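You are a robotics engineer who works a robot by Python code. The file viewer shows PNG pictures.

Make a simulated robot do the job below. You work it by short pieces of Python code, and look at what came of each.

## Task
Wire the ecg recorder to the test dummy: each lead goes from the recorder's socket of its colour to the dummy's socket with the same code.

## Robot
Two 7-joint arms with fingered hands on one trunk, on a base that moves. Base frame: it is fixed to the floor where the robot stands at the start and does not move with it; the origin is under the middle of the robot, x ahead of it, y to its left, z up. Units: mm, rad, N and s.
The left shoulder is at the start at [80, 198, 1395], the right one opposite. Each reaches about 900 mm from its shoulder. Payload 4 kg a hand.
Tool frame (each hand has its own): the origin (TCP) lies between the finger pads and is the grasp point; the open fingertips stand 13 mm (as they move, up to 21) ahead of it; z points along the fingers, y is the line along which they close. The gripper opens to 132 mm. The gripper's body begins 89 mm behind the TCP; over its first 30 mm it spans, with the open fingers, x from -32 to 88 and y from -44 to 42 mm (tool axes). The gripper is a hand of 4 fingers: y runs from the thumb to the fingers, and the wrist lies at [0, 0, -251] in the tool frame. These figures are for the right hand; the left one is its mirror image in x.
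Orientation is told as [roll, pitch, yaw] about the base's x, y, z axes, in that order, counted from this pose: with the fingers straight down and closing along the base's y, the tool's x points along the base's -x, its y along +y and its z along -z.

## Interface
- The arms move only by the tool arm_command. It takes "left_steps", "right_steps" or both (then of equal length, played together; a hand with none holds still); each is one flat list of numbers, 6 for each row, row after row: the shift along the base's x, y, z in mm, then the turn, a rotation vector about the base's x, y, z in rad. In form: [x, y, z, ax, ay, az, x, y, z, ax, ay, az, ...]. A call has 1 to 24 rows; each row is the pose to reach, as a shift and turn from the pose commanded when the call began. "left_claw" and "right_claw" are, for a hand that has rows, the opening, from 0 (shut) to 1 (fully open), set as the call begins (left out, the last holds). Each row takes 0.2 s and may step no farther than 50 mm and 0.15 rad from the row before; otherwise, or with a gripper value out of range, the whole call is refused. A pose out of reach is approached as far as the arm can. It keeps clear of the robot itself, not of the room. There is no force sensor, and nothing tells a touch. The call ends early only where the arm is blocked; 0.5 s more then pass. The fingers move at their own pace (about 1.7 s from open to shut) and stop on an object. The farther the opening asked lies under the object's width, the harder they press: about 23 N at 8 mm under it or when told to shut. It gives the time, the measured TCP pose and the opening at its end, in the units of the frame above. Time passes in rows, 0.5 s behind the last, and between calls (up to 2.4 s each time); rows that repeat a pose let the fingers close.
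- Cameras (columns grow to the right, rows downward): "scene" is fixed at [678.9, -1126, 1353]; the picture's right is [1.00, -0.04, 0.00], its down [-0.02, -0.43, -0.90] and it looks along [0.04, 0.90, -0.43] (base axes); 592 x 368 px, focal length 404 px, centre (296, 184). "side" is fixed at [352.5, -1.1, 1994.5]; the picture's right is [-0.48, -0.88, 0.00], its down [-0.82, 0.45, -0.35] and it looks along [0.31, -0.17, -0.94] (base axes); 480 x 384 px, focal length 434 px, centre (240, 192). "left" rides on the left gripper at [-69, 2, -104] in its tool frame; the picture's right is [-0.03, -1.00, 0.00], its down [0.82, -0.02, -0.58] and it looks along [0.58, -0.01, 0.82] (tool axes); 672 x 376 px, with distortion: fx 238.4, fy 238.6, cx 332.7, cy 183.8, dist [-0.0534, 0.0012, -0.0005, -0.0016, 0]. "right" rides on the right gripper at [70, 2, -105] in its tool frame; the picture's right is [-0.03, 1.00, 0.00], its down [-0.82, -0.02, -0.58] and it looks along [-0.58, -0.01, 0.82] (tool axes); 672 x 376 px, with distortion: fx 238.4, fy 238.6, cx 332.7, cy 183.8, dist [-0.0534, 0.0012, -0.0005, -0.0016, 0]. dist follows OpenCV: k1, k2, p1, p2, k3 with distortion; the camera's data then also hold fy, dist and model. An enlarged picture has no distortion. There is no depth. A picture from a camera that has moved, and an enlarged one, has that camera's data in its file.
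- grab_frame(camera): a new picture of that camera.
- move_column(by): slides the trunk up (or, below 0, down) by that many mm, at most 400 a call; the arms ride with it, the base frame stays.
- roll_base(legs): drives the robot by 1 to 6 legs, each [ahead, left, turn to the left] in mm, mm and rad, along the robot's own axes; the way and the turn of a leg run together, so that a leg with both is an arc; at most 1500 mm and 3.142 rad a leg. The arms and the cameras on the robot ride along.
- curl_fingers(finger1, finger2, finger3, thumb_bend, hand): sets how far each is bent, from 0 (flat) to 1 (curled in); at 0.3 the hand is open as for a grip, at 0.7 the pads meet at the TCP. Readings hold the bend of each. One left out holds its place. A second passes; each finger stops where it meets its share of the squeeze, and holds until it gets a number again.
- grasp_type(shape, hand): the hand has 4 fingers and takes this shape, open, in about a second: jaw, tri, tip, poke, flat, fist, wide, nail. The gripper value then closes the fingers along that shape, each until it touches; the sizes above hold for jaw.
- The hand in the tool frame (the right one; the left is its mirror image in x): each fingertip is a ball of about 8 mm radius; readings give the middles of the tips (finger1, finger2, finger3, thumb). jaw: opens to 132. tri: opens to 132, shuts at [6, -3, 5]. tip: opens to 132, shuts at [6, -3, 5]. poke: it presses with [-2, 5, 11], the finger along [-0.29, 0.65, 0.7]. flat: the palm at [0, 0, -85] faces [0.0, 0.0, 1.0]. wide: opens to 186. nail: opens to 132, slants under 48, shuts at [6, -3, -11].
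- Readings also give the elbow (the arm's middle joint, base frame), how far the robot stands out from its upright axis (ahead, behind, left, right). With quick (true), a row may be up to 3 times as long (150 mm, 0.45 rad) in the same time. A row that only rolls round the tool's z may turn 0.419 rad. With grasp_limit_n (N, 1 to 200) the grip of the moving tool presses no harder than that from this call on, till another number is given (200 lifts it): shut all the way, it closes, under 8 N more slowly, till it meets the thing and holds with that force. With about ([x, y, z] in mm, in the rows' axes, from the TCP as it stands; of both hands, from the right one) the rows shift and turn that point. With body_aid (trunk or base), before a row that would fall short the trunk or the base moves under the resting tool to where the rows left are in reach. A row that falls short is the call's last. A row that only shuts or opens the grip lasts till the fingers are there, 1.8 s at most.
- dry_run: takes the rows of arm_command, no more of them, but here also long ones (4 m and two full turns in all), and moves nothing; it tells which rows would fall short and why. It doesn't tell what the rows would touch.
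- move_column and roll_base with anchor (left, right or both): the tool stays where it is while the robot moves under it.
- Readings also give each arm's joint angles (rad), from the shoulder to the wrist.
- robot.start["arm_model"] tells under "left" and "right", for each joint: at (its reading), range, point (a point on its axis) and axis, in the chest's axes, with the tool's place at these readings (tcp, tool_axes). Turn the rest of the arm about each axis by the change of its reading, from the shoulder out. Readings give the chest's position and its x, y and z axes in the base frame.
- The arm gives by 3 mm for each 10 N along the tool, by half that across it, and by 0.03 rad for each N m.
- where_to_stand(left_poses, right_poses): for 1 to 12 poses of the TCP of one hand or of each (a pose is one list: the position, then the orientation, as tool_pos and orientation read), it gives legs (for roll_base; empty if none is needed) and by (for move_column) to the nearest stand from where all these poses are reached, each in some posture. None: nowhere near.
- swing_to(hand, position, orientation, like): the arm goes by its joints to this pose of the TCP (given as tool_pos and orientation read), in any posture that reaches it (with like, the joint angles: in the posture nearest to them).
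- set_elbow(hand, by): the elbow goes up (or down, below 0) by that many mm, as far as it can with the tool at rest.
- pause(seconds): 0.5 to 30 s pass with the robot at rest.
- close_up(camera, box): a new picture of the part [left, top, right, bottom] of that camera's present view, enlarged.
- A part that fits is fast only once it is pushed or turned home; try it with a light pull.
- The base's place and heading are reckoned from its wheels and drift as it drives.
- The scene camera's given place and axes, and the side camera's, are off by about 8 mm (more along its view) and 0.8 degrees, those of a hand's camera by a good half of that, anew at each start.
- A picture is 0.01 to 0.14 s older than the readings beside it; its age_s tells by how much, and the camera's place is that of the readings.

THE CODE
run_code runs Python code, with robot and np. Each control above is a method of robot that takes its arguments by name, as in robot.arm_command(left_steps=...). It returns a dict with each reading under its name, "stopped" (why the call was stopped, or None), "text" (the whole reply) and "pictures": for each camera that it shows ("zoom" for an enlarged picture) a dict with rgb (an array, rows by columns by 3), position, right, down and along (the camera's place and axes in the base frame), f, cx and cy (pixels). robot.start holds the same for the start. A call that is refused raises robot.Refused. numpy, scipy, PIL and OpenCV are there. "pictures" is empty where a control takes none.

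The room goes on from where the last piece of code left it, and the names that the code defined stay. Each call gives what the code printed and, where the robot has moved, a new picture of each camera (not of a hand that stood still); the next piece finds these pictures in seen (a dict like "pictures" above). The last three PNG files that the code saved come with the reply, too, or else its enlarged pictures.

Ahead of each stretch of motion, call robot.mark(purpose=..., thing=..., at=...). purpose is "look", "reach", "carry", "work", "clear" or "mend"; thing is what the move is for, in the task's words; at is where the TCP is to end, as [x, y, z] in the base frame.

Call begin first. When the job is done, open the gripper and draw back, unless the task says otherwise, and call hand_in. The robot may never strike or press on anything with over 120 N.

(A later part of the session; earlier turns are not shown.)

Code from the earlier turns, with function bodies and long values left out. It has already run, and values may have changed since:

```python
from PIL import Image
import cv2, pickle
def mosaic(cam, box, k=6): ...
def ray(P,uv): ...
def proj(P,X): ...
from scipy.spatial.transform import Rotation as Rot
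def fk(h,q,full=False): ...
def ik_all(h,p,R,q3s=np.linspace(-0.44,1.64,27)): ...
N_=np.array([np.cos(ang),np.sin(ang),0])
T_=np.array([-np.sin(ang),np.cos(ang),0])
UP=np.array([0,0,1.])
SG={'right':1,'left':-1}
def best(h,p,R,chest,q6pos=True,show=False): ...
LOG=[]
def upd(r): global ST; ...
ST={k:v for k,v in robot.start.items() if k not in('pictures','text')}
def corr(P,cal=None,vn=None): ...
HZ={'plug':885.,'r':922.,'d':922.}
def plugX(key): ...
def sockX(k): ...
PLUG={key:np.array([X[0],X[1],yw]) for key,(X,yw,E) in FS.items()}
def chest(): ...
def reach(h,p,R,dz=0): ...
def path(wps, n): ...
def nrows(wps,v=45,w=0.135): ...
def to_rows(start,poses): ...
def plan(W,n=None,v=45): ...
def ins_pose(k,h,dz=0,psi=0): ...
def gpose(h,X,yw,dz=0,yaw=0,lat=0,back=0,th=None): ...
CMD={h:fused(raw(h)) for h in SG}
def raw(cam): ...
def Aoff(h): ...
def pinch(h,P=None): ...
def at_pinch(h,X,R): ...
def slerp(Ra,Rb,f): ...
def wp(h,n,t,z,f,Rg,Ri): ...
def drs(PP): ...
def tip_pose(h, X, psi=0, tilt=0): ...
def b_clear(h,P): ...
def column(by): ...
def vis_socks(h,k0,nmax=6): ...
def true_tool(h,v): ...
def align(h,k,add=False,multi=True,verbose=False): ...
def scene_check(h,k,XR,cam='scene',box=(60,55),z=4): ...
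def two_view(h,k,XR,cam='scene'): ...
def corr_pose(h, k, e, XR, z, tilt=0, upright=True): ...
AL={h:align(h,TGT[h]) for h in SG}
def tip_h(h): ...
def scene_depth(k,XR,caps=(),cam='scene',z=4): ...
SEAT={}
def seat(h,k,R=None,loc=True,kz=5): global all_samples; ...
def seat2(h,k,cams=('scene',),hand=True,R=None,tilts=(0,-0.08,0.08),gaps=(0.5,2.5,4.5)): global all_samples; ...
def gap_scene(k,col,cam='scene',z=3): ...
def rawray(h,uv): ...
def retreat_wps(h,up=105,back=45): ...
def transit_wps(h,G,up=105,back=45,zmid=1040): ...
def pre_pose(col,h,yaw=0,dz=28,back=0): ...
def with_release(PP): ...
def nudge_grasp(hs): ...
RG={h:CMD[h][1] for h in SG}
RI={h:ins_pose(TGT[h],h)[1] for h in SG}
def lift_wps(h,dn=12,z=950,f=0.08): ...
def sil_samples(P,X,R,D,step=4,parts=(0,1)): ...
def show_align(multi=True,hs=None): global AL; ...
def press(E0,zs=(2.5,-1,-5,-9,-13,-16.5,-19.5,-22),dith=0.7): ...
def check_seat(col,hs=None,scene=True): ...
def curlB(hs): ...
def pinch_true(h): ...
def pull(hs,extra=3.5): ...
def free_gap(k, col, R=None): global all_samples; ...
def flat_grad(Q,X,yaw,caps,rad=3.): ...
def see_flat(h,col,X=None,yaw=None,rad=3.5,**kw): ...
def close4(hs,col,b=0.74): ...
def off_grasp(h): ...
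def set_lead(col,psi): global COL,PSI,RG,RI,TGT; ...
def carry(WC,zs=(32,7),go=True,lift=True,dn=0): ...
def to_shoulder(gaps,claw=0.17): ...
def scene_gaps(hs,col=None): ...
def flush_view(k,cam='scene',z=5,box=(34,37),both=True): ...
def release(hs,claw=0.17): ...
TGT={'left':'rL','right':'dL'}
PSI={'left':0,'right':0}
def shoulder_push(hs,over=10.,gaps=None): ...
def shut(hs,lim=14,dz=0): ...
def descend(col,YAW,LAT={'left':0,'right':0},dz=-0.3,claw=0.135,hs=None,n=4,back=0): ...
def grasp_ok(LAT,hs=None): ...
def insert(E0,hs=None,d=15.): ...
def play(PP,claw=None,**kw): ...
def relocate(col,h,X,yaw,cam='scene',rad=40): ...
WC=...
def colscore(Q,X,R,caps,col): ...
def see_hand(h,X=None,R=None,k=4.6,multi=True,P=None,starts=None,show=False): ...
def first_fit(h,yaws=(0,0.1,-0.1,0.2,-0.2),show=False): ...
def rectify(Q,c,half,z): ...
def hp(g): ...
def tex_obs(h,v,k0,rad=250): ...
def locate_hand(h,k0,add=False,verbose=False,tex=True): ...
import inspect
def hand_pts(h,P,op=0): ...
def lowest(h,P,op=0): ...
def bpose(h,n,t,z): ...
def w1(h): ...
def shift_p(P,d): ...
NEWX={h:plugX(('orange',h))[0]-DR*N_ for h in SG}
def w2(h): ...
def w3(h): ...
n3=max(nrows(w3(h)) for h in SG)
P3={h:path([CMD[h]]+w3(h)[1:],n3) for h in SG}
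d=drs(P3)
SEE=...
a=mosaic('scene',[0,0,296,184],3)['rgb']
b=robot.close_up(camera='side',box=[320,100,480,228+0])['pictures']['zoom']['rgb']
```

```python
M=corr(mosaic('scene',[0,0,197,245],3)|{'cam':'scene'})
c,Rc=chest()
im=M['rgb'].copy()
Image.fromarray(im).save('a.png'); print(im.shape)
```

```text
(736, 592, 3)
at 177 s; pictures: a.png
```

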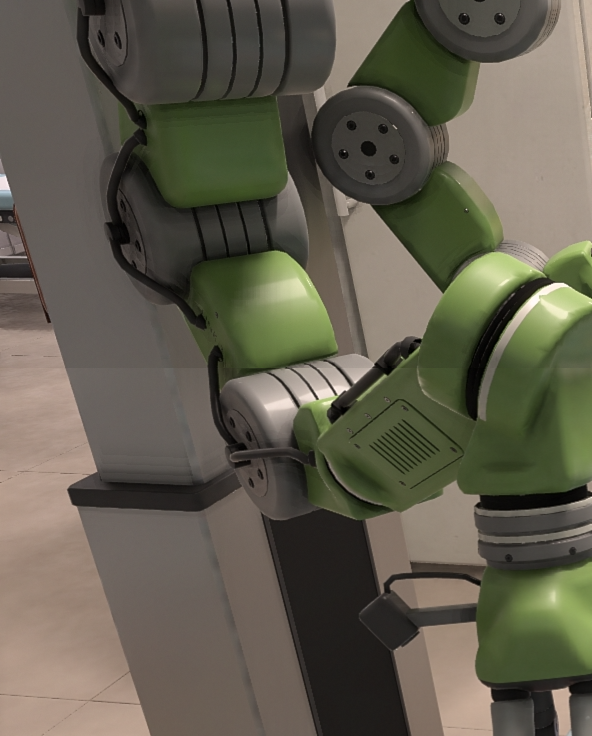

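```python
def rayc(uv):
    o,d=ray(M,uv); return Rc.T@(o-c),Rc.T@d
def face(u1,u2):
    (o,d1),(_,d2)=rayc(u1),rayc(u2)
    A=np.array([[d1[0],-d2[0]],[d1[1],d2[1]]]); s=np.linalg.solve(A,[0,-2*o[1]]); return (o+s[0]*d1).round(),(o+s[1]*d2).round()
print('upper',face((197,470),(352,290)),'lower',face((205,520),(430,670)))
def ikstep(h,q,P,c,Rc,it=8):
    p,R=Rc.T@(P[0]-c),Rc.T@P[1]; q=np.array(q,float)
    for _ in range(it):
        pp,RR,pts,axs=fk(h,q,True); e=np.r_[(p-pp)/1000,Rot.from_matrix(R@RR.T).as_rotvec()*0.3]
        J=np.vstack([np.cross(axs,pp-pts).T/1000,axs.T*0.3]); q+=J.T@np.linalg.solve(J@J.T+1e-6*np.eye(6),e)
    return q
def drum(h,q,a,w,r=55,hw=55):
    pp,RR,pts,axs=fk(h,q,True); ax=axs[2]; u=np.cross(ax,[0,0,1.]); out=[]
    for j in (2,3):
        X=np.array([pts[j]+ax*hw*s+u*r*k for s in np.linspace(-1,1,9) for k in (-1,-.5,0,.5,1)])
        dx=X[:,0]-a; dy=np.abs(X[:,1])-w; d=np.where((dx<0)&(dy<0),np.maximum(dx,dy),np.hypot(np.maximum(dx,0),np.maximum(dy,0))); out.append(d.min())
    return min(out)
(a_,w_,_),_=face((197,470),(352,290)); w_=abs(w_)
q=np.array([0.88,-0.5,0.82,1.65,2.61,2.21,-0.02])
for i,P in enumerate(P3['right']):
    q=ikstep('right',q,P,c,Rc); print(i+1,q.round(2),round(drum('right',q,a_,w_)))
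print('now',drum('right',ST['right_joint angles'],a_,w_),'start',drum('right',robot.start['arm_model']['right']['at'],a_,w_))
print([(l['time_s'],np.round(l['right_joint angles'],2).tolist()) for l in LOG if 'right_joint angles' in l and l['right_tool_pos'][2]<920][::3])
```

```text
upper (array([ -64., -129., -332.]), array([ -64.,  129., -252.])) lower (array([ -65., -133., -372.]), array([ -65.,  133., -666.]))
1 [ 0.86 -0.5   0.89  1.65  2.54  2.3  -0.06] 13
2 [ 0.81 -0.52  0.93  1.63  2.43  2.33 -0.12] 10
3 [ 0.75 -0.53  0.98  1.61  2.33  2.36 -0.19] 13
4 [ 0.7  -0.55  1.03  1.59  2.23  2.38 -0.25] 11
5 [ 0.64 -0.57  1.07  1.56  2.13  2.38 -0.31] 10
6 [ 0.58 -0.59  1.1   1.54  2.03  2.38 -0.36] 10
7 [ 0.51 -0.62  1.13  1.52  1.95  2.36 -0.4 ] 6
8 [ 0.45 -0.64  1.14  1.5   1.86  2.34 -0.44] 3
9 [ 0.39 -0.66  1.15  1.48  1.79  2.31 -0.47] 2
10 [ 0.33 -0.68  1.15  1.47  1.71  2.27 -0.49] 0
11 [ 0.27 -0.7   1.14  1.45  1.65  2.23 -0.51] -4
12 [ 0.21 -0.73  1.13  1.44  1.58  2.2  -0.52] -8
13 [ 0.16 -0.75  1.11  1.43  1.52  2.16 -0.52] -13
14 [ 0.11 -0.77  1.09  1.41  1.47  2.12 -0.53] -5
15 [ 0.06 -0.78  1.07  1.39  1.41  2.09 -0.53] 2
16 [ 0.02 -0.8   1.05  1.38  1.36  2.06 -0.54] 9
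17 [-0.01 -0.81  1.03  1.35  1.32  2.03 -0.54] 14
18 [-0.04 -0.81  1.01  1.33  1.28  1.99 -0.53] 19
19 [-0.06 -0.8   0.98  1.3   1.25  1.96 -0.53] 22
now 8.077852554060193 start -4.957994640388833
[(8.8, [0.19, -0.61, 0.77, 1.16, 1.37, 1.58, -0.28]), (11.4, [0.18, -0.6, 0.76, 1.15, 1.37, 1.58, -0.27]), (53.6, [0.0, -0.08, 0.92, 0.47, 1.32, 1.78, -0.29]), (89.7, [-0.16, -0.12, 0.88, 0.58, 1.32, 1.77, -0.33]), (124.0, [-0.45, -0.05, 0.99, 0.31, 1.12, 2.4, -0.44]), (174.5, [0.88, -0.5, 0.82, 1.65, 2.61, 2.21, -0.02])]
at 177 s; pictures: none, as the robot has not moved
```

```python
def simq(h,poses,dz=0,q0=None):
    c,Rc=chest(); q=np.array(q0 if q0 is not None else ST[h+'_joint angles']); out=[]
    for P in poses: q=ikstep(h,q,P,c+[0,0,dz],Rc); out.append(q)
    return np.array(out)
def clr(h,poses,dz=0,q0=None): return [round(drum(h,q,a_,w_,55,50)) for q in simq(h,poses,dz,q0)]
def w4(h,arc,dt=0,yaw=0,start=None):
    b=start or CMD[h]; G=gpose(h,NEWX[h],PLUG['orange',h][2],dz=28,yaw=yaw); X0=pinch(h,b); X1=pinch(h,G); W=[b]
    for f,k,z in ((0.25,0.85,945),(0.6,1,945),(0.9,0.5,935)):
        X=X0+(X1-X0)*f+arc*k*N_+dt*k*T_; X[2]=z; W.append(at_pinch(h,X,slerp(b[1],G[1],f)))
    return W+[G]
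h='right'
for arc,dt,dz in ((0,0,0),(0,0,60),(60,0,0),(100,0,0),(60,0,60),(60,-40,0),(60,40,0)):
    W=w4(h,arc,dt); P=path(W,nrows(W))+[gpose(h,NEWX[h],PLUG['orange',h][2])]; print(arc,dt,dz,clr(h,P,dz),simq(h,P,dz)[-1].round(2))
Q=ik_all(h,Rc.T@(CMD[h][0]-c),Rc.T@CMD[h][1]); Q=Q[Q[:,5]>0]
for q in Q[::3]:
    W=w4(h,0); P=path(W,nrows(W))+[gpose(h,NEWX[h],PLUG['orange',h][2])]
    print(q.round(2),'elbow z',round(fk(h,q,True)[2][3][2]+c[2]),min(clr(h,P,0,q)))
```

```text
0 0 0 [8, 6, 6, 5, 1, -3, -6, -10, -3, 5, 12, 19, 23, 27, 27] [-0.06 -0.76  0.94  1.22  1.27  1.93 -0.44]
0 0 60 [19, 17, 17, 15, 12, 9, 6, 2, 0, 7, 13, 19, 24, 28, 27] [-0.06 -0.58  0.69  1.15  1.3   1.87 -0.29]
60 0 0 [16, 23, 28, 28, 25, 23, 19, 15, 10, 9, 14, 19, 23, 27, 27] [-0.06 -0.77  0.96  1.2   1.27  1.92 -0.43]
100 0 0 [21, 34, 44, 48, 48, 46, 44, 40, 34, 23, 16, 19, 23, 28, 27] [-0.06 -0.78  0.98  1.18  1.27  1.92 -0.42]
60 0 60 [26, 34, 39, 40, 38, 37, 33, 31, 26, 20, 17, 19, 23, 28, 27] [-0.06 -0.58  0.71  1.14  1.3   1.87 -0.28]
60 -40 0 [19, 29, 37, 39, 37, 35, 32, 28, 22, 13, 1, 7, 16, 27, 27] [-0.06 -0.75  0.92  1.23  1.27  1.93 -0.44]
60 40 0 [13, 17, 19, 17, 14, 10, 8, 14, 20, 24, 28, 29, 30, 28, 27] [-0.06 -0.79  1.01  1.15  1.27  1.92 -0.41]
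[ 0.63 -0.05  0.2   2.12  1.54  3.04 -0.9 ] elbow z 1025 34
[ 0.63 -0.19  0.44  1.98  1.74  2.82 -0.69] elbow z 1035 28
[ 0.63 -0.33  0.68  1.83  1.89  2.66 -0.54] elbow z 1049 11
[ 0.63 -0.47  0.92  1.67  2.02  2.5  -0.4 ] elbow z 1068 -1
[ 0.63 -0.62  1.16  1.49  2.14  2.35 -0.27] elbow z 1091 -11
[ 0.63 -0.77  1.4   1.31  2.25  2.19 -0.16] elbow z 1118 -23
[ 0.63 -0.92  1.64  1.12  2.34  2.03 -0.06] elbow z 1149 -31
at 177 s; pictures: none, as the robot has not moved
```

```python
def w4(h,arc,dt=0,yaw=0,start=None):
    b=start or CMD[h]; G=gpose(h,NEWX[h],PLUG['orange',h][2],dz=28,yaw=yaw); X0=pinch(h,b); X1=pinch(h,G); W=[b]
    for f,k,z in ((0.2,0.75,950),(0.55,1,950),(0.88,0.7,942),(1,0.2,928)):
        X=X0+(X1-X0)*f+arc*k*N_+dt*k*T_; X[2]=z; W.append(at_pinch(h,X,slerp(b[1],G[1],f)))
    return W+[G]
W={'right':w4('right',90,10),'left':w4('left',60,0)}; n=max(nrows(w) for w in W.values()); P4={h:path(W[h],n) for h in SG}
for h in SG: print(h,clr(h,P4[h]),[round(lowest(h,P,18)-880.4) for P in P4[h]])
d=drs(P4); print(n,d)
if 'every row' in d[0] and min(clr('right',P4['right']))>=15 and min(clr('left',P4['left']))>=15:
    robot.mark(purpose='reach',thing='orange lead',at=P4['right'][-1][0].round().tolist())
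    r=play(P4)
    if not r.get('bad'):
        SEE={h:see_flat(h,'orange') for h in SG}
        Image.fromarray(np.hstack([SEE[h][2] for h in SG])).save('a.png')
```

```text
right [19, 29, 36, 37, 37, 37, 35, 31, 26, 20, 18, 21, 25, 27, 28] [54, 55, 56, 57, 57, 57, 57, 56, 56, 55, 53, 52, 49, 42, 28]
left [-8, -2, 6, 14, 22, 30, 37, 42, 47, 53, 59, 63, 68, 74, 78] [54, 55, 56, 56, 57, 57, 57, 56, 56, 55, 54, 52, 50, 43, 28]
15 ['every row is in reach']
at 177 s; pictures: scene, side
```

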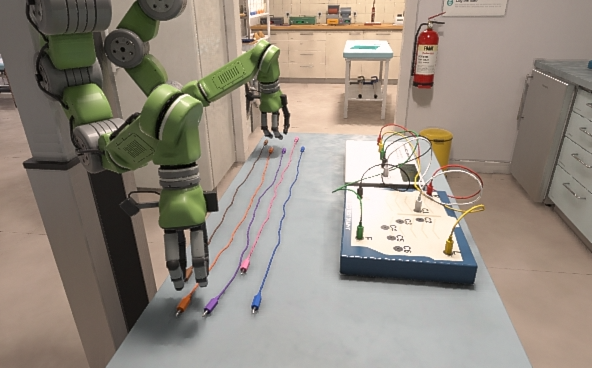

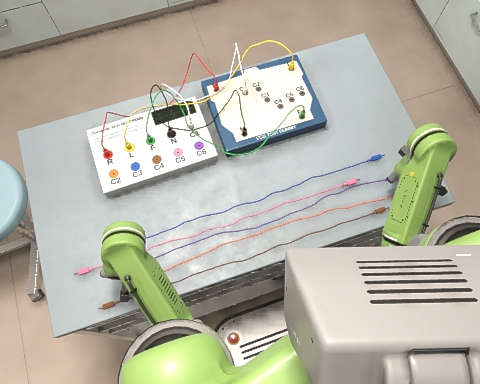

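```python
print(clr('left',P3['left'],0,[0.53,-0.68,0.7,1.96,2.58,2.1,0.38]),'now',drum('left',ST['left_joint angles'],a_,w_,55,50),'at push',drum('left',[0.53,-0.68,0.7,1.96,2.58,2.1,0.38],a_,w_,55,50))
print(clr('right',P3['right'],0,[0.88,-0.5,0.82,1.65,2.61,2.21,-0.02]))
print(simq('left',P3['left'],0,[0.53,-0.68,0.7,1.96,2.58,2.1,0.38])[3:8].round(2))
P=corr(robot.close_up(camera='scene',box=[70,20,169,81])['pictures']['zoom']|{'cam':'scene'}); im=np.ascontiguousarray(P['rgb'])
pp,RR,pts,axs=fk('left',ST['left_joint angles'],True); ax=axs[2]; u=np.cross(ax,[0,0,1.])
for s in (-1,1):
    for t in np.linspace(0,6.28,40):
        X=c+Rc@(pts[2]+ax*50*s+55*(u*np.cos(t)+UP*np.sin(t))); cv2.circle(im,tuple(np.round(proj(P,X)).astype(int)),1,(0,255,255),-1)
Image.fromarray(np.hstack([P['rgb'],im])).save('a.png')
```

```text
[3, 0, -3, -5, -9, -12, -2, 9, 20, 29, 37, 45, 52, 59, 64, 68, 72, 75, 78] now -9.892865423170505 at push -1.4040668594518735
[16, 12, 11, 11, 11, 9, 6, 3, 1, -1, -5, -9, -8, 0, 7, 14, 19, 24, 27]
[[ 0.32 -0.71  0.99  1.79  2.11  2.43  0.07]
 [ 0.26 -0.73  1.07  1.72  1.99  2.47 -0.01]
 [ 0.19 -0.76  1.14  1.65  1.88  2.51 -0.09]
 [ 0.13 -0.78  1.21  1.57  1.77  2.53 -0.16]
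 [ 0.06 -0.81  1.26  1.5   1.67  2.55 -0.22]]
at 177 s; pictures: a.png
```

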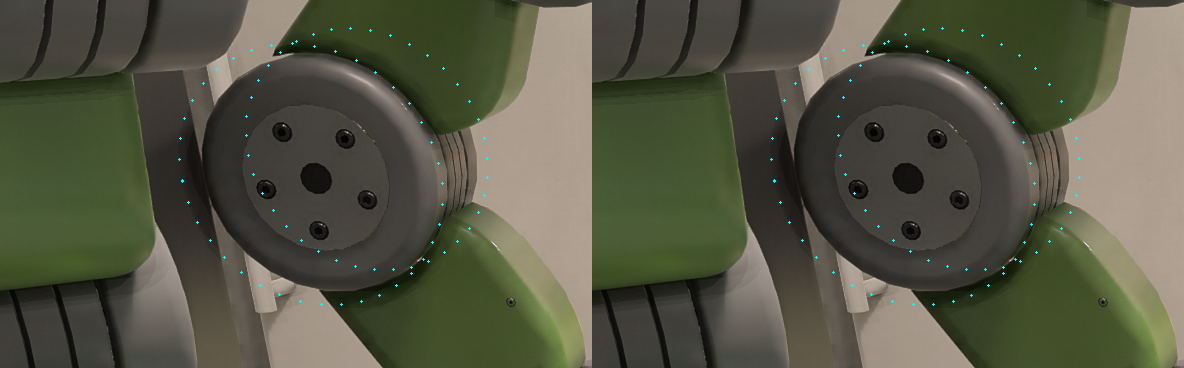

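```python
W={'right':w4('right',95,10),'left':w4('left',95,0)}; n=max(nrows(w) for w in W.values())+1; P4={h:path(W[h],n) for h in SG}
for h in SG: print(h,clr(h,P4[h]))
d=drs(P4); print(n,d)
if 'every row' in d[0]:
    robot.mark(purpose='reach',thing='orange lead',at=P4['right'][-1][0].round().tolist())
    r=play(P4)
    if not r.get('bad'):
        SEE={h:see_flat(h,'orange') for h in SG}
        Image.fromarray(np.hstack([SEE[h][2] for h in SG])).save('a.png')
```

```text
right [19, 29, 37, 40, 40, 40, 39, 36, 32, 27, 21, 18, 21, 25, 27, 28]
left [-4, 2, 11, 17, 23, 29, 34, 39, 43, 47, 53, 57, 62, 67, 74, 78]
16 ['every row is in reach']
right res [ 0.   1.  -1.2 -2.1 -2.3  6.2] q [-0.07 -0.84  1.04  1.26  1.25  1.96 -0.5 ] elbz 1083.2
left res [ 0.6 -0.6  0.3 -2.1 -2.1  1.4] q [-0.49 -0.84  1.38  0.82  1.01  2.53 -0.62] elbz 1113.6
right orange d [ 2.9 -0.7  0. ] zsize 0.0 yaw -4.1 247 0.32 pinch in plug [-22.7  -4.5  29. ]
left orange d [1.4 0.8 0.2] zsize 0.8 yaw 1.9 226 0.29 pinch in plug [-22.4   2.4  29.4]
at 181 s; pictures: scene, right, left, side, a.png
```

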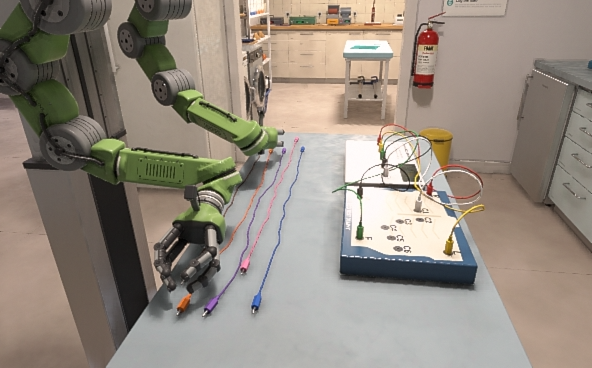

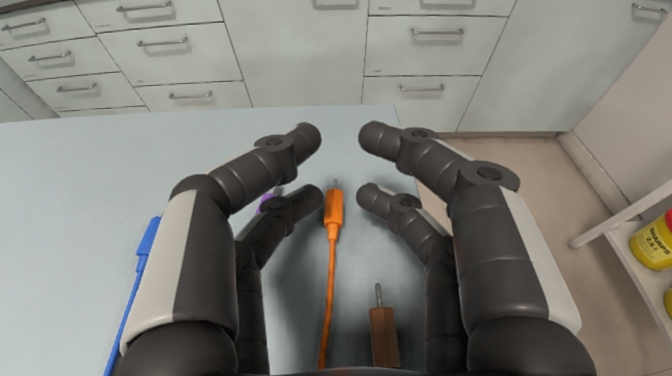

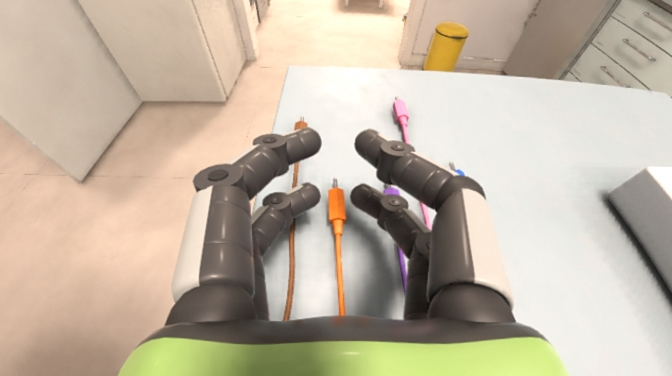

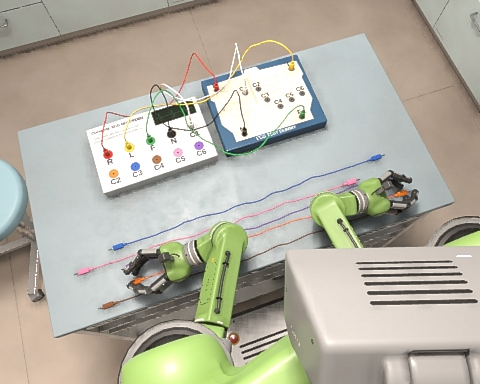

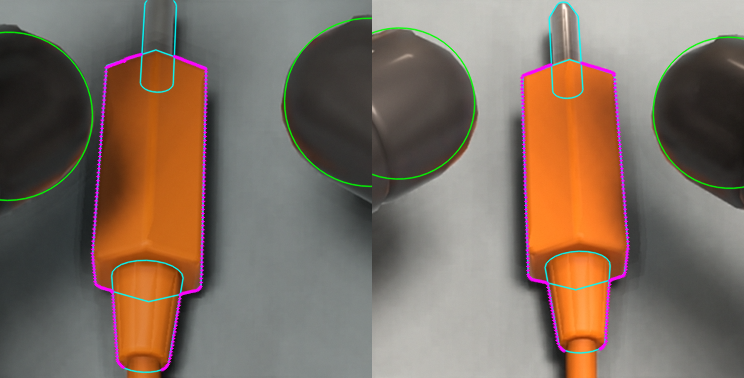

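```python
YAW={'right':0.05,'left':-0.025}; LAT={'left':0.5,'right':-0.5}
COL='orange'
descend('orange',YAW,LAT,back=0.3)
Image.fromarray(np.hstack([SEE[h][2] for h in SG])).save('a.png')
print(grasp_ok(LAT),[tip for tip in [off_grasp(h).round(1) for h in SG]])
if grasp_ok(LAT):
    shut(SG); Image.fromarray(np.hstack([first_fit(h) for h in SG])).save('b.png')
```

```text
right res [ 0.3  1.4 -0.1 -0.3 -0.8  3. ] q [-0.06 -0.76  0.97  1.18  1.26  1.93 -0.43] elbz 1074.5
left res [-0.3 -0.4  0.5  0.  -0.   4. ] q [-0.48 -0.73  1.27  0.76  1.05  2.5  -0.55] elbz 1105.7
right orange d [-0.3  0.6  0.2] zsize 0.8 yaw -3.9 257 0.41 pinch in plug [-21.9  -0.3   1.8]
   off [ 0.35 -0.05 -0.2 ]
left orange d [0.1 0.4 0.1] zsize 0.6 yaw 1.9 251 0.32 pinch in plug [-21.5  -0.3   1.1]
   off [-0.91 -0.44 -0.2 ]
True [array([ 0.4, -0.1, -0.2]), array([-0.9, -0.4, -0.2])]
right res [ 0.6  1.6 -0.4 -1.9 -1.1  2.7] q [-0.06 -0.76  0.97  1.18  1.26  1.93 -0.43] elbz 1074.0
left res [-0.1 -0.   0.5  0.7 -0.3  3.9] q [-0.47 -0.73  1.27  0.76  1.05  2.5  -0.54] elbz 1100.2
right [[17.7, 6.4, 3.8], [-17.9, 12.9, 5.5], [-18.3, -12.9, 4.8], [18.5, -5.2, 4.2]]
left [[-18.3, 6.7, 7.2], [18.3, 13.1, 6.3], [17.3, -12.5, 6.4], [-17.8, -5.3, 7.0]]
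right inl 123/159 along -20.8 ecc 0.4 theta 73.2 side 1.1 roll 3 tip [-8.46  1.04 38.53]
left inl 133/158 along -20.8 ecc 0.7 theta 72.7 side 1.7 roll -2 tip [ 8.14  1.38 39.74]
at 184 s; pictures: scene, right, left, side, a.png, b.png
```

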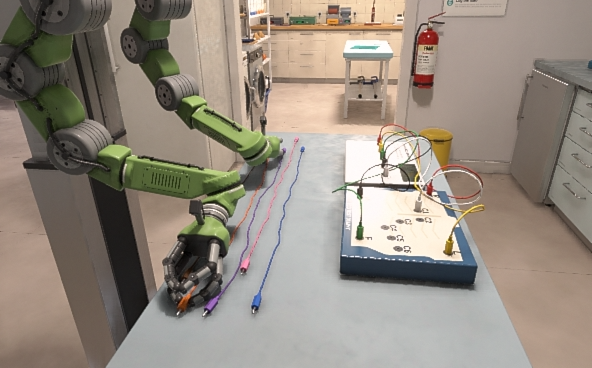

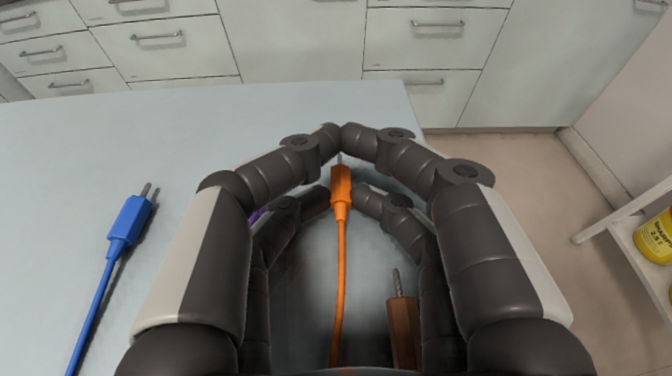

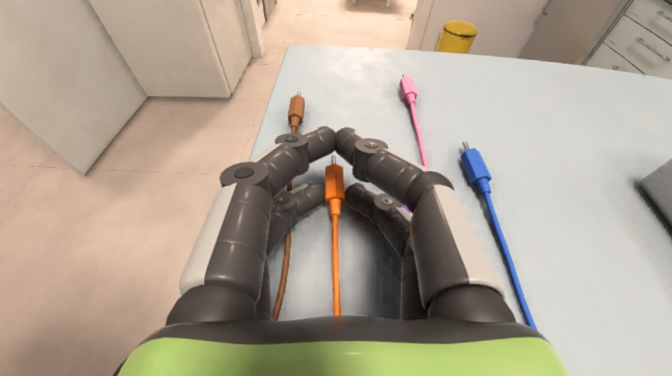

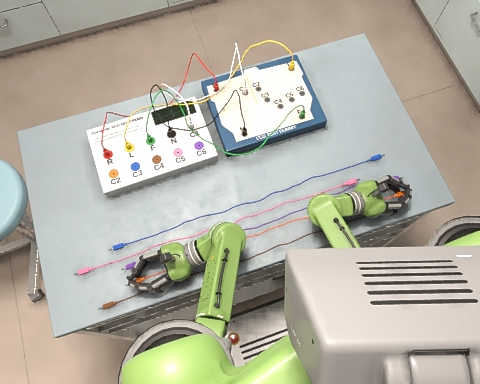

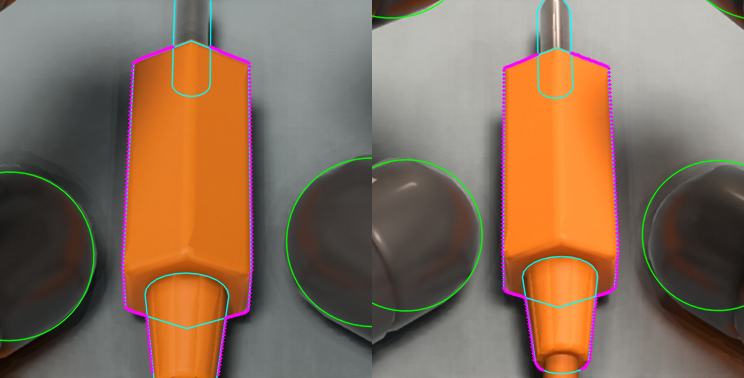

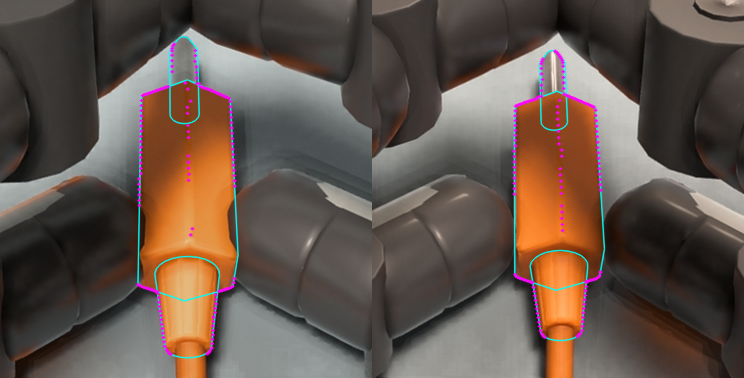

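```python
def overview():
    A=corr(mosaic('side',[80,30,340,222],3)|{'cam':'side'}); B=corr(mosaic('scene',[315,105,512,290],3)|{'cam':'scene'})
    a=A['rgb'][:600,:800]; b=B['rgb'][:600]
    Image.fromarray(np.hstack([a,b])).save('a.png'); return A,B
A,B=overview()
for psi in (0,0.2,0.45,0.7,1.0,1.3): print(psi,[round(reach('right',*ins_pose('dC2','right',dz,psi))[0],2) for dz in (-10,30,100)],[round(reach('left',*ins_pose('rC2','left',dz,psi))[0],2) for dz in (-10,30,100)])
print(WC)
```

```text
0 [np.float64(0.3), np.float64(0.38), np.float64(0.52)] [np.float64(0.44), np.float64(0.56), np.float64(0.55)]
0.2 [np.float64(0.23), np.float64(0.31), np.float64(0.45)] [np.float64(0.38), np.float64(0.5), np.float64(0.52)]
0.45 [np.float64(0.15), np.float64(0.22), np.float64(0.36)] [np.float64(0.32), np.float64(0.45), np.float64(0.45)]
0.7 [np.float64(0.07), np.float64(0.15), np.float64(0.28)] [np.float64(0.29), np.float64(0.42), np.float64(0.42)]
1.0 [np.float64(-0.03), np.float64(0.06), np.float64(0.2)] [np.float64(0.29), np.float64(0.41), np.float64(0.39)]
1.3 [-9, -9, np.float64(0.07)] [np.float64(0.3), np.float64(0.41), np.float64(0.38)]
{'left': [(880, 335, 1055, 0.55), (972, 195, 1080, 1), (965, 113, 1060, 1)], 'right': [(790, -325, 1040, 0.55), (825, -335, 1040, 1), (860, -322, 1015, 1)]}
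at 184 s; pictures: a.png
```

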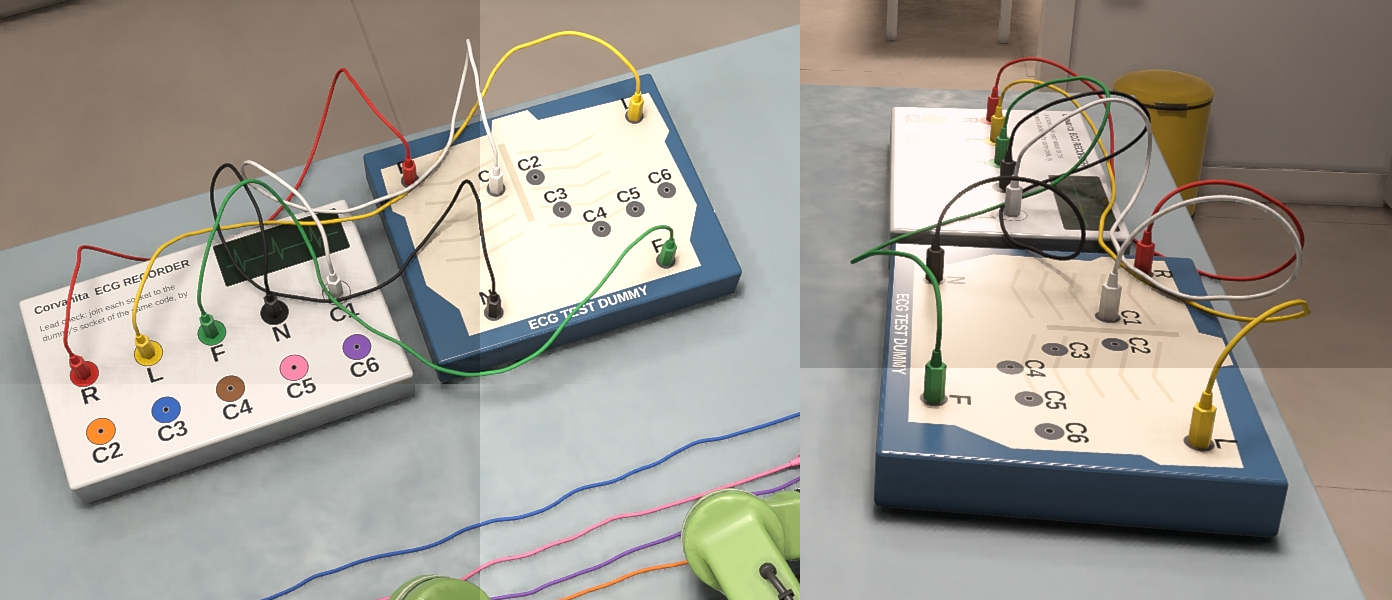

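```python
def carryP(WC,zs=(32,7),dn=12):
    W={h:lift_wps(h,dn=dn)+[wp(h,*w,RG[h],RI[h]) for w in WC[h]] for h in WC}
    PP=plan(W); W2={h:[W[h][-1]]+[tip_pose(h,sockX(TGT[h])+[0,0,z],PSI[h]) for z in zs] for h in WC}; n2=max(nrows(w,30) for w in W2.values())
    PP={h:PP[h]+path(W2[h],n2) for h in WC}
    print('sep',[round(np.linalg.norm(pinch('left',a)-pinch('right',b))) for a,b in zip(PP['left'],PP['right'])])
    for h in SG: print(h,'clr',clr(h,PP[h])[:16],'q end',simq(h,PP[h])[-1].round(2))
    print(len(PP['left']),drs(PP)); return PP
set_lead('orange',{'left':0.,'right':0.4})
WC={'left':[(800,275,1060,.5),(965,275,1115,1),(925,245,1070,1)],'right':[(830,-385,1060,.5),(1020,-295,1115,1),(1018,-240,1065,1)]}
PC=carryP(WC,dn=15)
```

```text
sep [720, 713, 709, 703, 696, 688, 680, 671, 662, 654, 646, 638, 629, 619, 608, 595, 581, 563, 530, 494, 486, 478, 473, 472, 472]
right clr [26, 24, 21, 20, 19, 26, 53, 85, 116, 142, 168, 192, 212, 228, 237, 241] q end [-0.    0.84 -0.01  1.03  2.61  1.93  0.56]
left clr [76, 73, 69, 60, 53, 44, 41, 60, 86, 110, 134, 158, 179, 196, 209, 216] q end [0.19 0.35 0.22 1.57 2.31 2.32 0.55]
25 ['every row is in reach']
at 184 s; pictures: scene, side
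```

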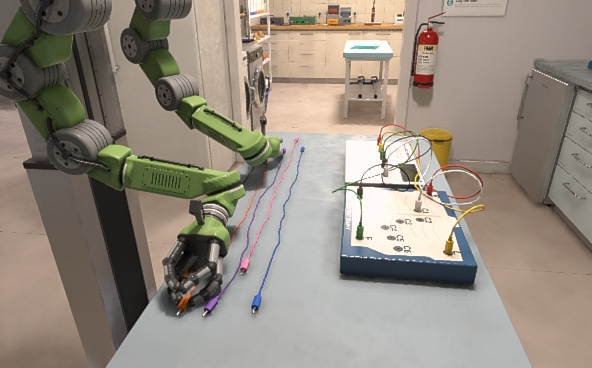

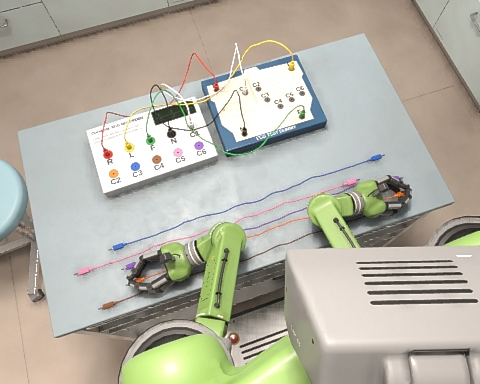

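```python
def carryP(WC,zs=(32,7),dn=12,nmax=24):
    W={h:lift_wps(h,dn=dn)+[wp(h,*w,RG[h],RI[h]) for w in WC[h]] for h in WC}
    W2={h:[W[h][-1]]+[tip_pose(h,sockX(TGT[h])+[0,0,z],PSI[h]) for z in zs] for h in WC}; n2=max(nrows(w,30) for w in W2.values())
    PP=plan(W); n1=len(PP['left'])
    if n1+n2==nmax+1:
        P_=plan(W,n=n1-1)
        if max(max(np.linalg.norm(b[0]-a[0])/49.5,Rot.from_matrix(b[1]@a[1].T).magnitude()/0.148) for h in P_ for a,b in zip([CMD[h]]+P_[h],P_[h]))<1: PP=P_
    PP={h:PP[h]+path(W2[h],n2) for h in WC}
    print('sep',[round(np.linalg.norm(pinch('left',a)-pinch('right',b))) for a,b in zip(PP['left'],PP['right'])])
    for h in SG: print(h,'clr',clr(h,PP[h])[:12],'q end',simq(h,PP[h])[-1].round(2))
    d=drs(PP); print(len(PP['left']),d); return PP,'every row' in d[0]
def go_carry(PP):
    robot.mark(purpose='carry',thing=COL+' lead',at=PP['right'][-1][0].round().tolist()); r=play(PP); return not r.get('bad')
PC,ok=carryP(WC,dn=28)
if ok and go_carry(PC): show_align()
```

```text
sep [720, 713, 710, 704, 697, 688, 679, 669, 659, 650, 641, 632, 622, 611, 598, 584, 566, 532, 494, 486, 478, 473, 472, 472]
right clr [26, 23, 21, 20, 22, 40, 68, 99, 127, 154, 180, 204] q end [-0.    0.84 -0.02  1.03  2.61  1.93  0.56]
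left clr [76, 72, 64, 57, 50, 41, 51, 73, 97, 122, 147, 171] q end [0.19 0.35 0.22 1.57 2.31 2.32 0.55]
24 ['every row is in reach']
left res [ 0.3  0.1 -0.8  0.6  0.1 -1.7] q [0.19 0.17 0.56 1.36 2.37 2.23 0.6 ] elbz 1088.4
right res [ 1.7  1.4 -1.2  3.4  1.9 -3.4] q [-0.    0.76  0.14  0.96  2.62  1.92  0.57] elbz 1155.5
Traceback (most recent call last):
  File "code36", line 30, in align
    v=locate_hand(h,k,add,verbose); VNOW[h]=v; im,P=see_hand(h,multi=multi); p,R=true_tool(h,v)
  File "code93", line 42, in locate_hand
    to=tex_obs(h,pr,k0) if tex and len(ob)<4 else []
       ~~~~~~~^^^^^^^^^
  File "code93", line 19, in tex_obs
    X=NT(cc[0],cc[1],ZT); d=X-Q0['position']; L=np.linalg.norm(d)
  File "code31", line 3, in NT
    def NT(n,t,z): return n*N_+t*T_+z*UP
                                    ~^~~
TypeError: unsupported operand type(s) for *: 'dict' and 'float'
at 190 s; pictures: scene, right, left, side, 1517_zoom.png, 1518_zoom.png
```

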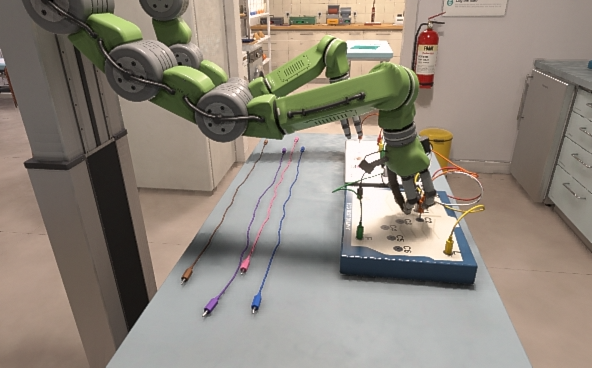

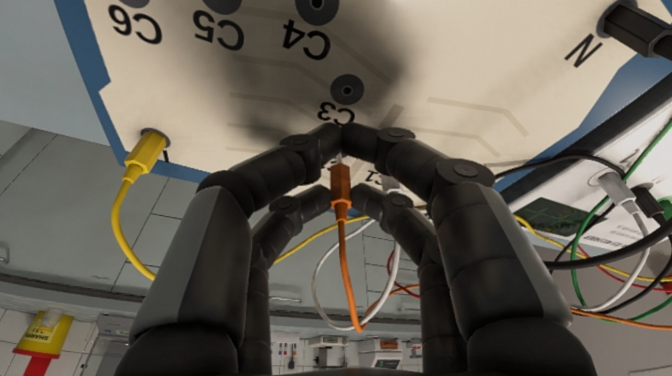

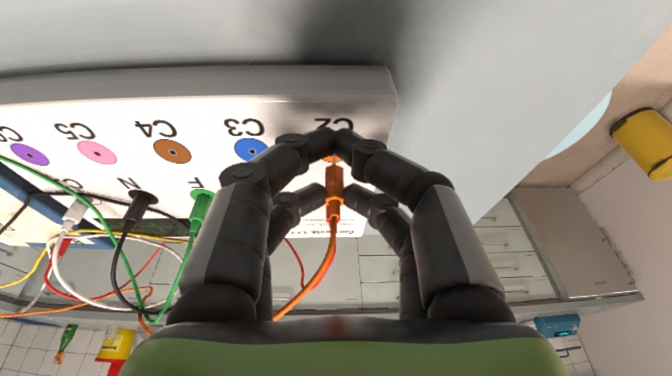

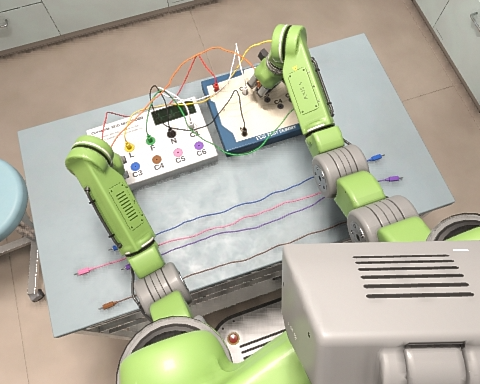

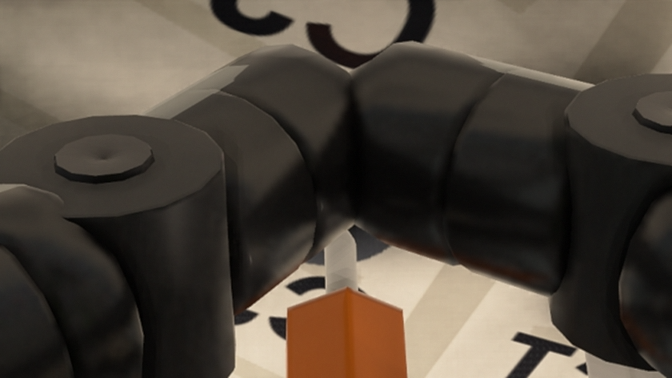

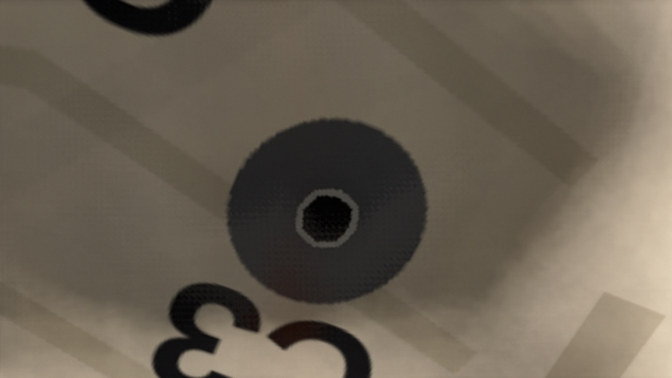

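```python
import dis,types
mine={'ZT','OB','HOV','DR','NEWX','P1','P2','P3','P4','M','c','Rc','A','B','W','n','d','a','b','h','q','Q','P','PC','im','ims','X','u','ax','pp','RR','pts','axs','s','t','k','v','j','r','f','face','rayc','drum','simq','clr','lowest','hand_pts','bpose','shift_p','overview','ALLP','n3','i','arc','dt','dz','psi','cam','ikstep','w1','w2','w3','w4','g1','g2'}
def gl(co):
    s={i.argval for i in dis.get_instructions(co) if i.opname=='LOAD_GLOBAL'}
    for k in co.co_consts:
        if isinstance(k,types.CodeType): s|=gl(k)
    return s
for nm,fn in list(globals().items()):
    if isinstance(fn,types.FunctionType) and fn.__globals__ is globals():
        u_=gl(fn.__code__)&mine
        if u_: print(nm,u_)
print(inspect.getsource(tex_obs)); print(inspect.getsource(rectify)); print(HZ)
```

```text
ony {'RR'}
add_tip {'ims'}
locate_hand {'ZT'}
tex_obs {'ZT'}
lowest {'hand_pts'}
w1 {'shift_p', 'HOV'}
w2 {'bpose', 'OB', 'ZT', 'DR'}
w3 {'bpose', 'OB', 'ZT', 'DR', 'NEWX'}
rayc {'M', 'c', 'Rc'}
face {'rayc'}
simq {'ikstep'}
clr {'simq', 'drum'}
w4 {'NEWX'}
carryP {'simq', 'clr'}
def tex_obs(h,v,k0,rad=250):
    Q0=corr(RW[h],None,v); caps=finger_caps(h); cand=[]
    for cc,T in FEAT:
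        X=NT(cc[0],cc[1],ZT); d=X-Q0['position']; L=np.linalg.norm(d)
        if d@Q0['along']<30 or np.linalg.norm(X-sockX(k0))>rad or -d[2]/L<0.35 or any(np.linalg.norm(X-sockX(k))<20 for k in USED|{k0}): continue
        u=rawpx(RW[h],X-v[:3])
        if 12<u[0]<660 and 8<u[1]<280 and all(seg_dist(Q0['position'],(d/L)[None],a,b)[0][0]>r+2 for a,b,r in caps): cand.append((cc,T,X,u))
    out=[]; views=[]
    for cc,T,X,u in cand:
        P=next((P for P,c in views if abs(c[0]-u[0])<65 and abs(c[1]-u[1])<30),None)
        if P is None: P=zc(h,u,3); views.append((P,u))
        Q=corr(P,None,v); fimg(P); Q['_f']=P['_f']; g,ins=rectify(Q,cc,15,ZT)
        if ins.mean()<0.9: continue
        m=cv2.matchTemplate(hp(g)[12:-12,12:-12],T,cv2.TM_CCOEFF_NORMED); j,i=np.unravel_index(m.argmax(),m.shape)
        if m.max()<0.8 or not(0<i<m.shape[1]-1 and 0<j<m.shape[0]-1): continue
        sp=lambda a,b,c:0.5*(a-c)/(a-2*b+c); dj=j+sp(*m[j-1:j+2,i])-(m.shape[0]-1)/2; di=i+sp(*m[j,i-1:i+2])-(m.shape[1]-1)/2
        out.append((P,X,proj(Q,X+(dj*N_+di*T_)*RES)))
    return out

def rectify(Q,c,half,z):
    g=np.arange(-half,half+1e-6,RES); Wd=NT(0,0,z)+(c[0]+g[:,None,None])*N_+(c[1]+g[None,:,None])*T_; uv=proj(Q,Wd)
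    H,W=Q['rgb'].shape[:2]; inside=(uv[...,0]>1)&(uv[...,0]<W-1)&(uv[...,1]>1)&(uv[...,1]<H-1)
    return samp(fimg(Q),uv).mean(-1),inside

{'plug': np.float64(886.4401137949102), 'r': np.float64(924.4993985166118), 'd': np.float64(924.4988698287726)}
at 190 s; pictures: none, as the robot has not moved
```

```python
ZT=924.4
show_align()
```

```text
right dC3 +8 marks (0.03) vn [ 0.   1.4 -2.7  2.6  2.  -3.8] read [ 1.7  1.4 -1.2]
right inl 141/164 along -21.3 ecc 1.1 theta 71.3 side 0.1 roll 3 tip [-7.83  0.59 38.94]
   TIP-SOCK (n,t,z) [-0.52  0.8   3.74] axis [-0.028, -0.026]
   B clear [4.3 3.8]
left rC4 rC5 rC6 +18 marks (0.05) vn [-0.6 -0.1 -1.6  1.  -1.6 -2.6] read [ 0.3  0.1 -0.8]
left inl 123/141 along -21.8 ecc 2.2 theta 71.6 side 0.9 roll -2 tip [ 8.33  1.   39.74]
   TIP-SOCK (n,t,z) [-0.35  0.12  5.51] axis [-0.018, 0.016]
   B clear [2.7 3. ]
at 190 s; pictures: a.png
```

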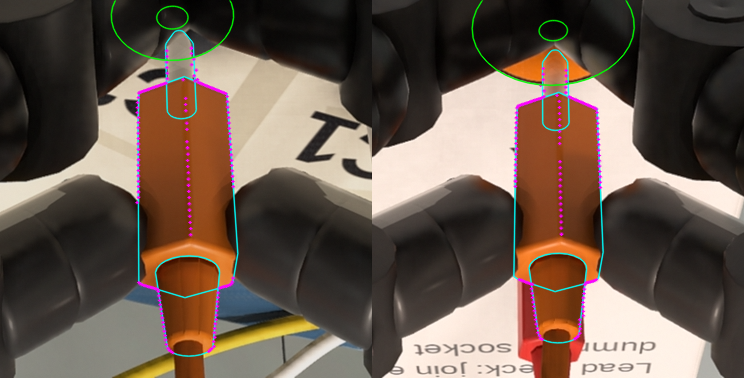

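```python
tv=two_view('right',TGT['right'],AL['right'][1],cam='scene'); Image.fromarray(tv[2]).save('b.png')
if np.linalg.norm((tv[0]-AL['right'][0])[:2])<1.0:
    GP,g1,g2=insert(AL); print(GP,g1,g2)
```

```text
2view right 42 TIP-SOCK [-0.52  0.81  3.7 ] axis [-0.031, -0.027] disc px [0.06 0.08]
right res [ 1.   0.9  3.4  2.8 -8.8 -2.4] q [0.01 0.72 0.13 0.98 2.69 1.83 0.59] elbz 1143.4
left res [ -0.4   0.4   4.2   1.2 -10.1  -3.3] q [0.2  0.16 0.51 1.38 2.45 2.14 0.66] elbz 1078.7
right dC2 dC3 +8 marks (0.04) vn [ 0.2  0.6  2.8  1.4 -9.4 -3.2] read [1.  0.9 3.4]
   gap about 5.9 load 5.4 B [7.3 6.7]
left rC4 rC5 rC6 +16 marks (0.04) vn [ -0.5   0.3   3.7   1.3 -11.3  -3.4] read [-0.4  0.4  4.2]
   gap about 5.7 load 5.3 B [6.3 6.5]
right dC2 dC3 +8 marks (0.04) vn [ 0.2  0.6  2.8  1.4 -9.5 -3.3] read [1.  0.9 3.4]
   SEAT dC2 gap 5.89 tilt [-0.006, 0.028] inl 134 140 [(0.0, 61), (2.1, 96), (1.9, 92), (5.9, 134), (5.9, 132)] pinch (n,t,z) [-0.5 -1.7 26. ]
   tips [ 7.3 17.5 18.4  6.7]
left rC4 rC5 rC6 +16 marks (0.04) vn [ -0.5   0.3   3.7   1.3 -11.3  -3.4] read [-0.4  0.4  4.2]
   SEAT rC2 gap 6.46 tilt [0.023, -0.011] inl 119 145 [(0.2, 73), (2.0, 91), (4.7, 105), (6.5, 119), (6.5, 119)] pinch (n,t,z) [-2.2  0.5 26.2]
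   tips [ 6.3 17.9 18.5  6.5]
{'right': np.float64(5.888119999123887), 'left': np.float64(6.455803496420685)} {'right': np.float64(5.852525391561994), 'left': np.float64(5.6664471353517)} {'right': np.float64(5.888119999123887), 'left': np.float64(6.455803496420685)}
at 192 s; pictures: scene, right, left, side, b.png, a.png
```

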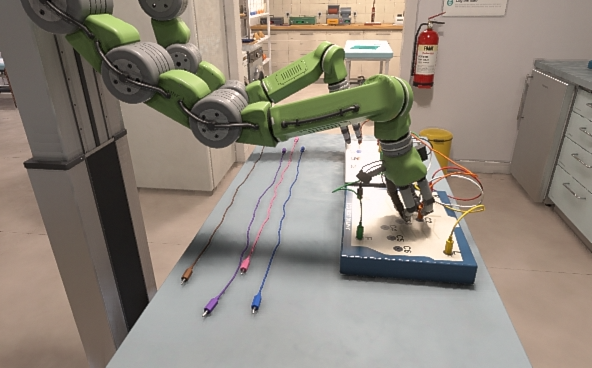

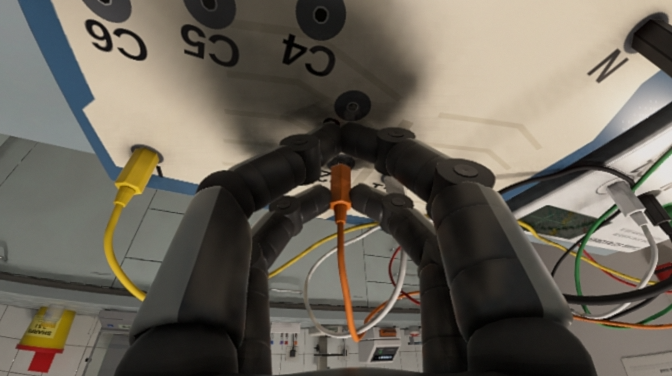

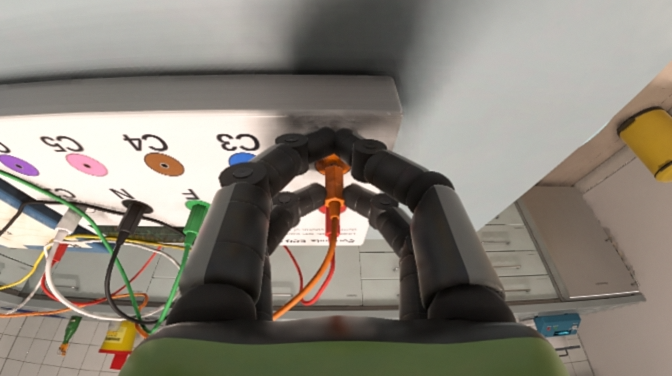

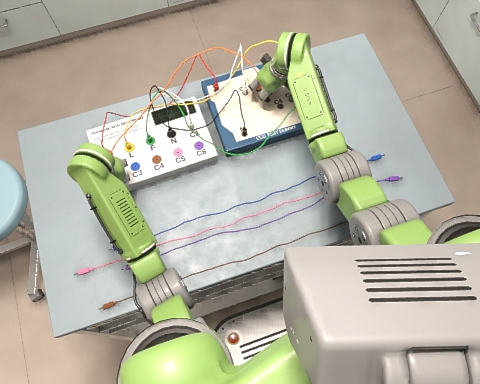

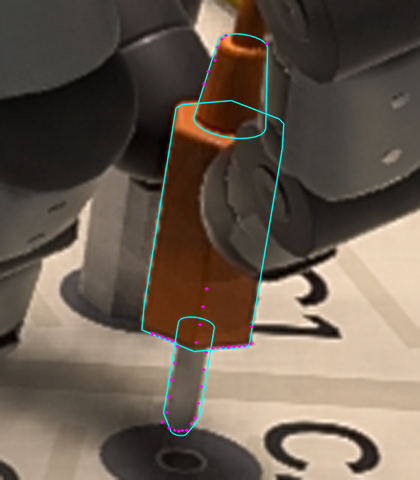

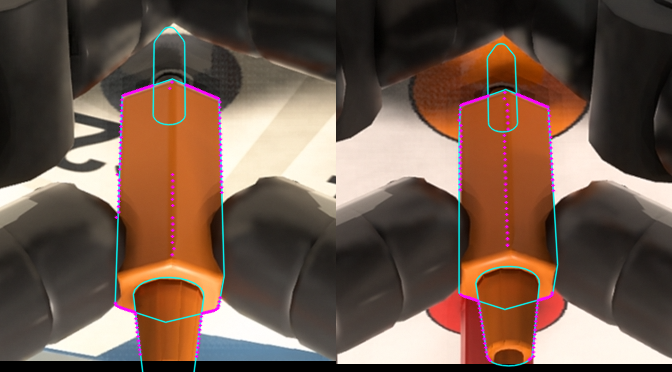

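```python
GP=to_shoulder(GP); print(GP)
import shutil; shutil.copy('a.png','b.png')
def upright(hs): return all(np.linalg.norm(SEAT[TGT[h]][1][:2,0])<0.06 and 3<GP[h]<7.5 for h in hs)
if upright(SG): print(shoulder_push(SG,10))
```

```text
right res [ 1.7  0.  -0.2  0.6  2.6 -1.8] q [0.01 0.75 0.15 0.96 2.65 1.91 0.56] elbz 1154.1
left res [-0.7  1.7 -0.9  1.8 -0.3  0.1] q [0.21 0.17 0.55 1.37 2.41 2.22 0.6 ] elbz 1088.2
right dC2 dC3 +9 marks (0.06) vn [ 0.3 -0.1 -1.5  0.1 -0.2 -0.7] read [ 1.7  0.  -0.2]
   SEAT dC2 gap 6.02 tilt [-0.008, 0.021] inl 150 162 [(0.5, 89), (2.9, 108), (5.8, 120), (6.0, 150), (6.0, 150)] pinch (n,t,z) [ 0.6 -1.5 41.1]
   tips [21.8 32.8 33.5 22.9]
left rC2 rC4 rC5 rC6 +0 marks (0.00) vn [-1.7  0.1 -1.   1.1 -0.1 -1.2] read [-0.7  1.7 -0.9]
   SEAT rC2 gap 5.5 tilt [-0.005, 0.001] inl 148 160 [(0.7, 78), (3.6, 107), (5.6, 126), (5.5, 148), (5.5, 148)] pinch (n,t,z) [-0.7 -0.3 41.2]
   tips [21.2 33.5 32.9 21.8]
{'right': np.float64(6.0233320588776), 'left': np.float64(5.50074446146823)}
right res [  2.6   0.9   7.2   0.  -12.6  -1.5] q [0.01 0.75 0.13 0.96 2.68 1.85 0.58] elbz 1150.3
left res [  0.1   0.8   5.9  -0.9 -13.9  -3.3] q [0.21 0.17 0.52 1.37 2.46 2.15 0.64] elbz 1080.0
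took 1.7
right dC3 +7 marks (0.03) vn [  1.1   0.3   6.2   0.4 -11.9  -0.6] read [2.6 0.9 7.2]
   pinch [ 0.3  0.3 31. ] load mm 7.7 A [[-17.7, 8.3, 4.8], [-17.7, -9.8, 5.6]]
left rC4 rC5 rC6 +15 marks (0.03) vn [ -0.8   0.5   6.1   0.1 -14.9  -1.9] read [0.1 0.8 5.9]
   pinch [-0.9  0.5 30.6] load mm 7.2 A [[17.8, 9.5, 5.0], [18.3, -9.7, 5.3]]
{'right': np.float64(30.976347067349593), 'left': np.float64(30.57073267352814)}
at 195 s; pictures: scene, right, left, side, b.png, a.png
```

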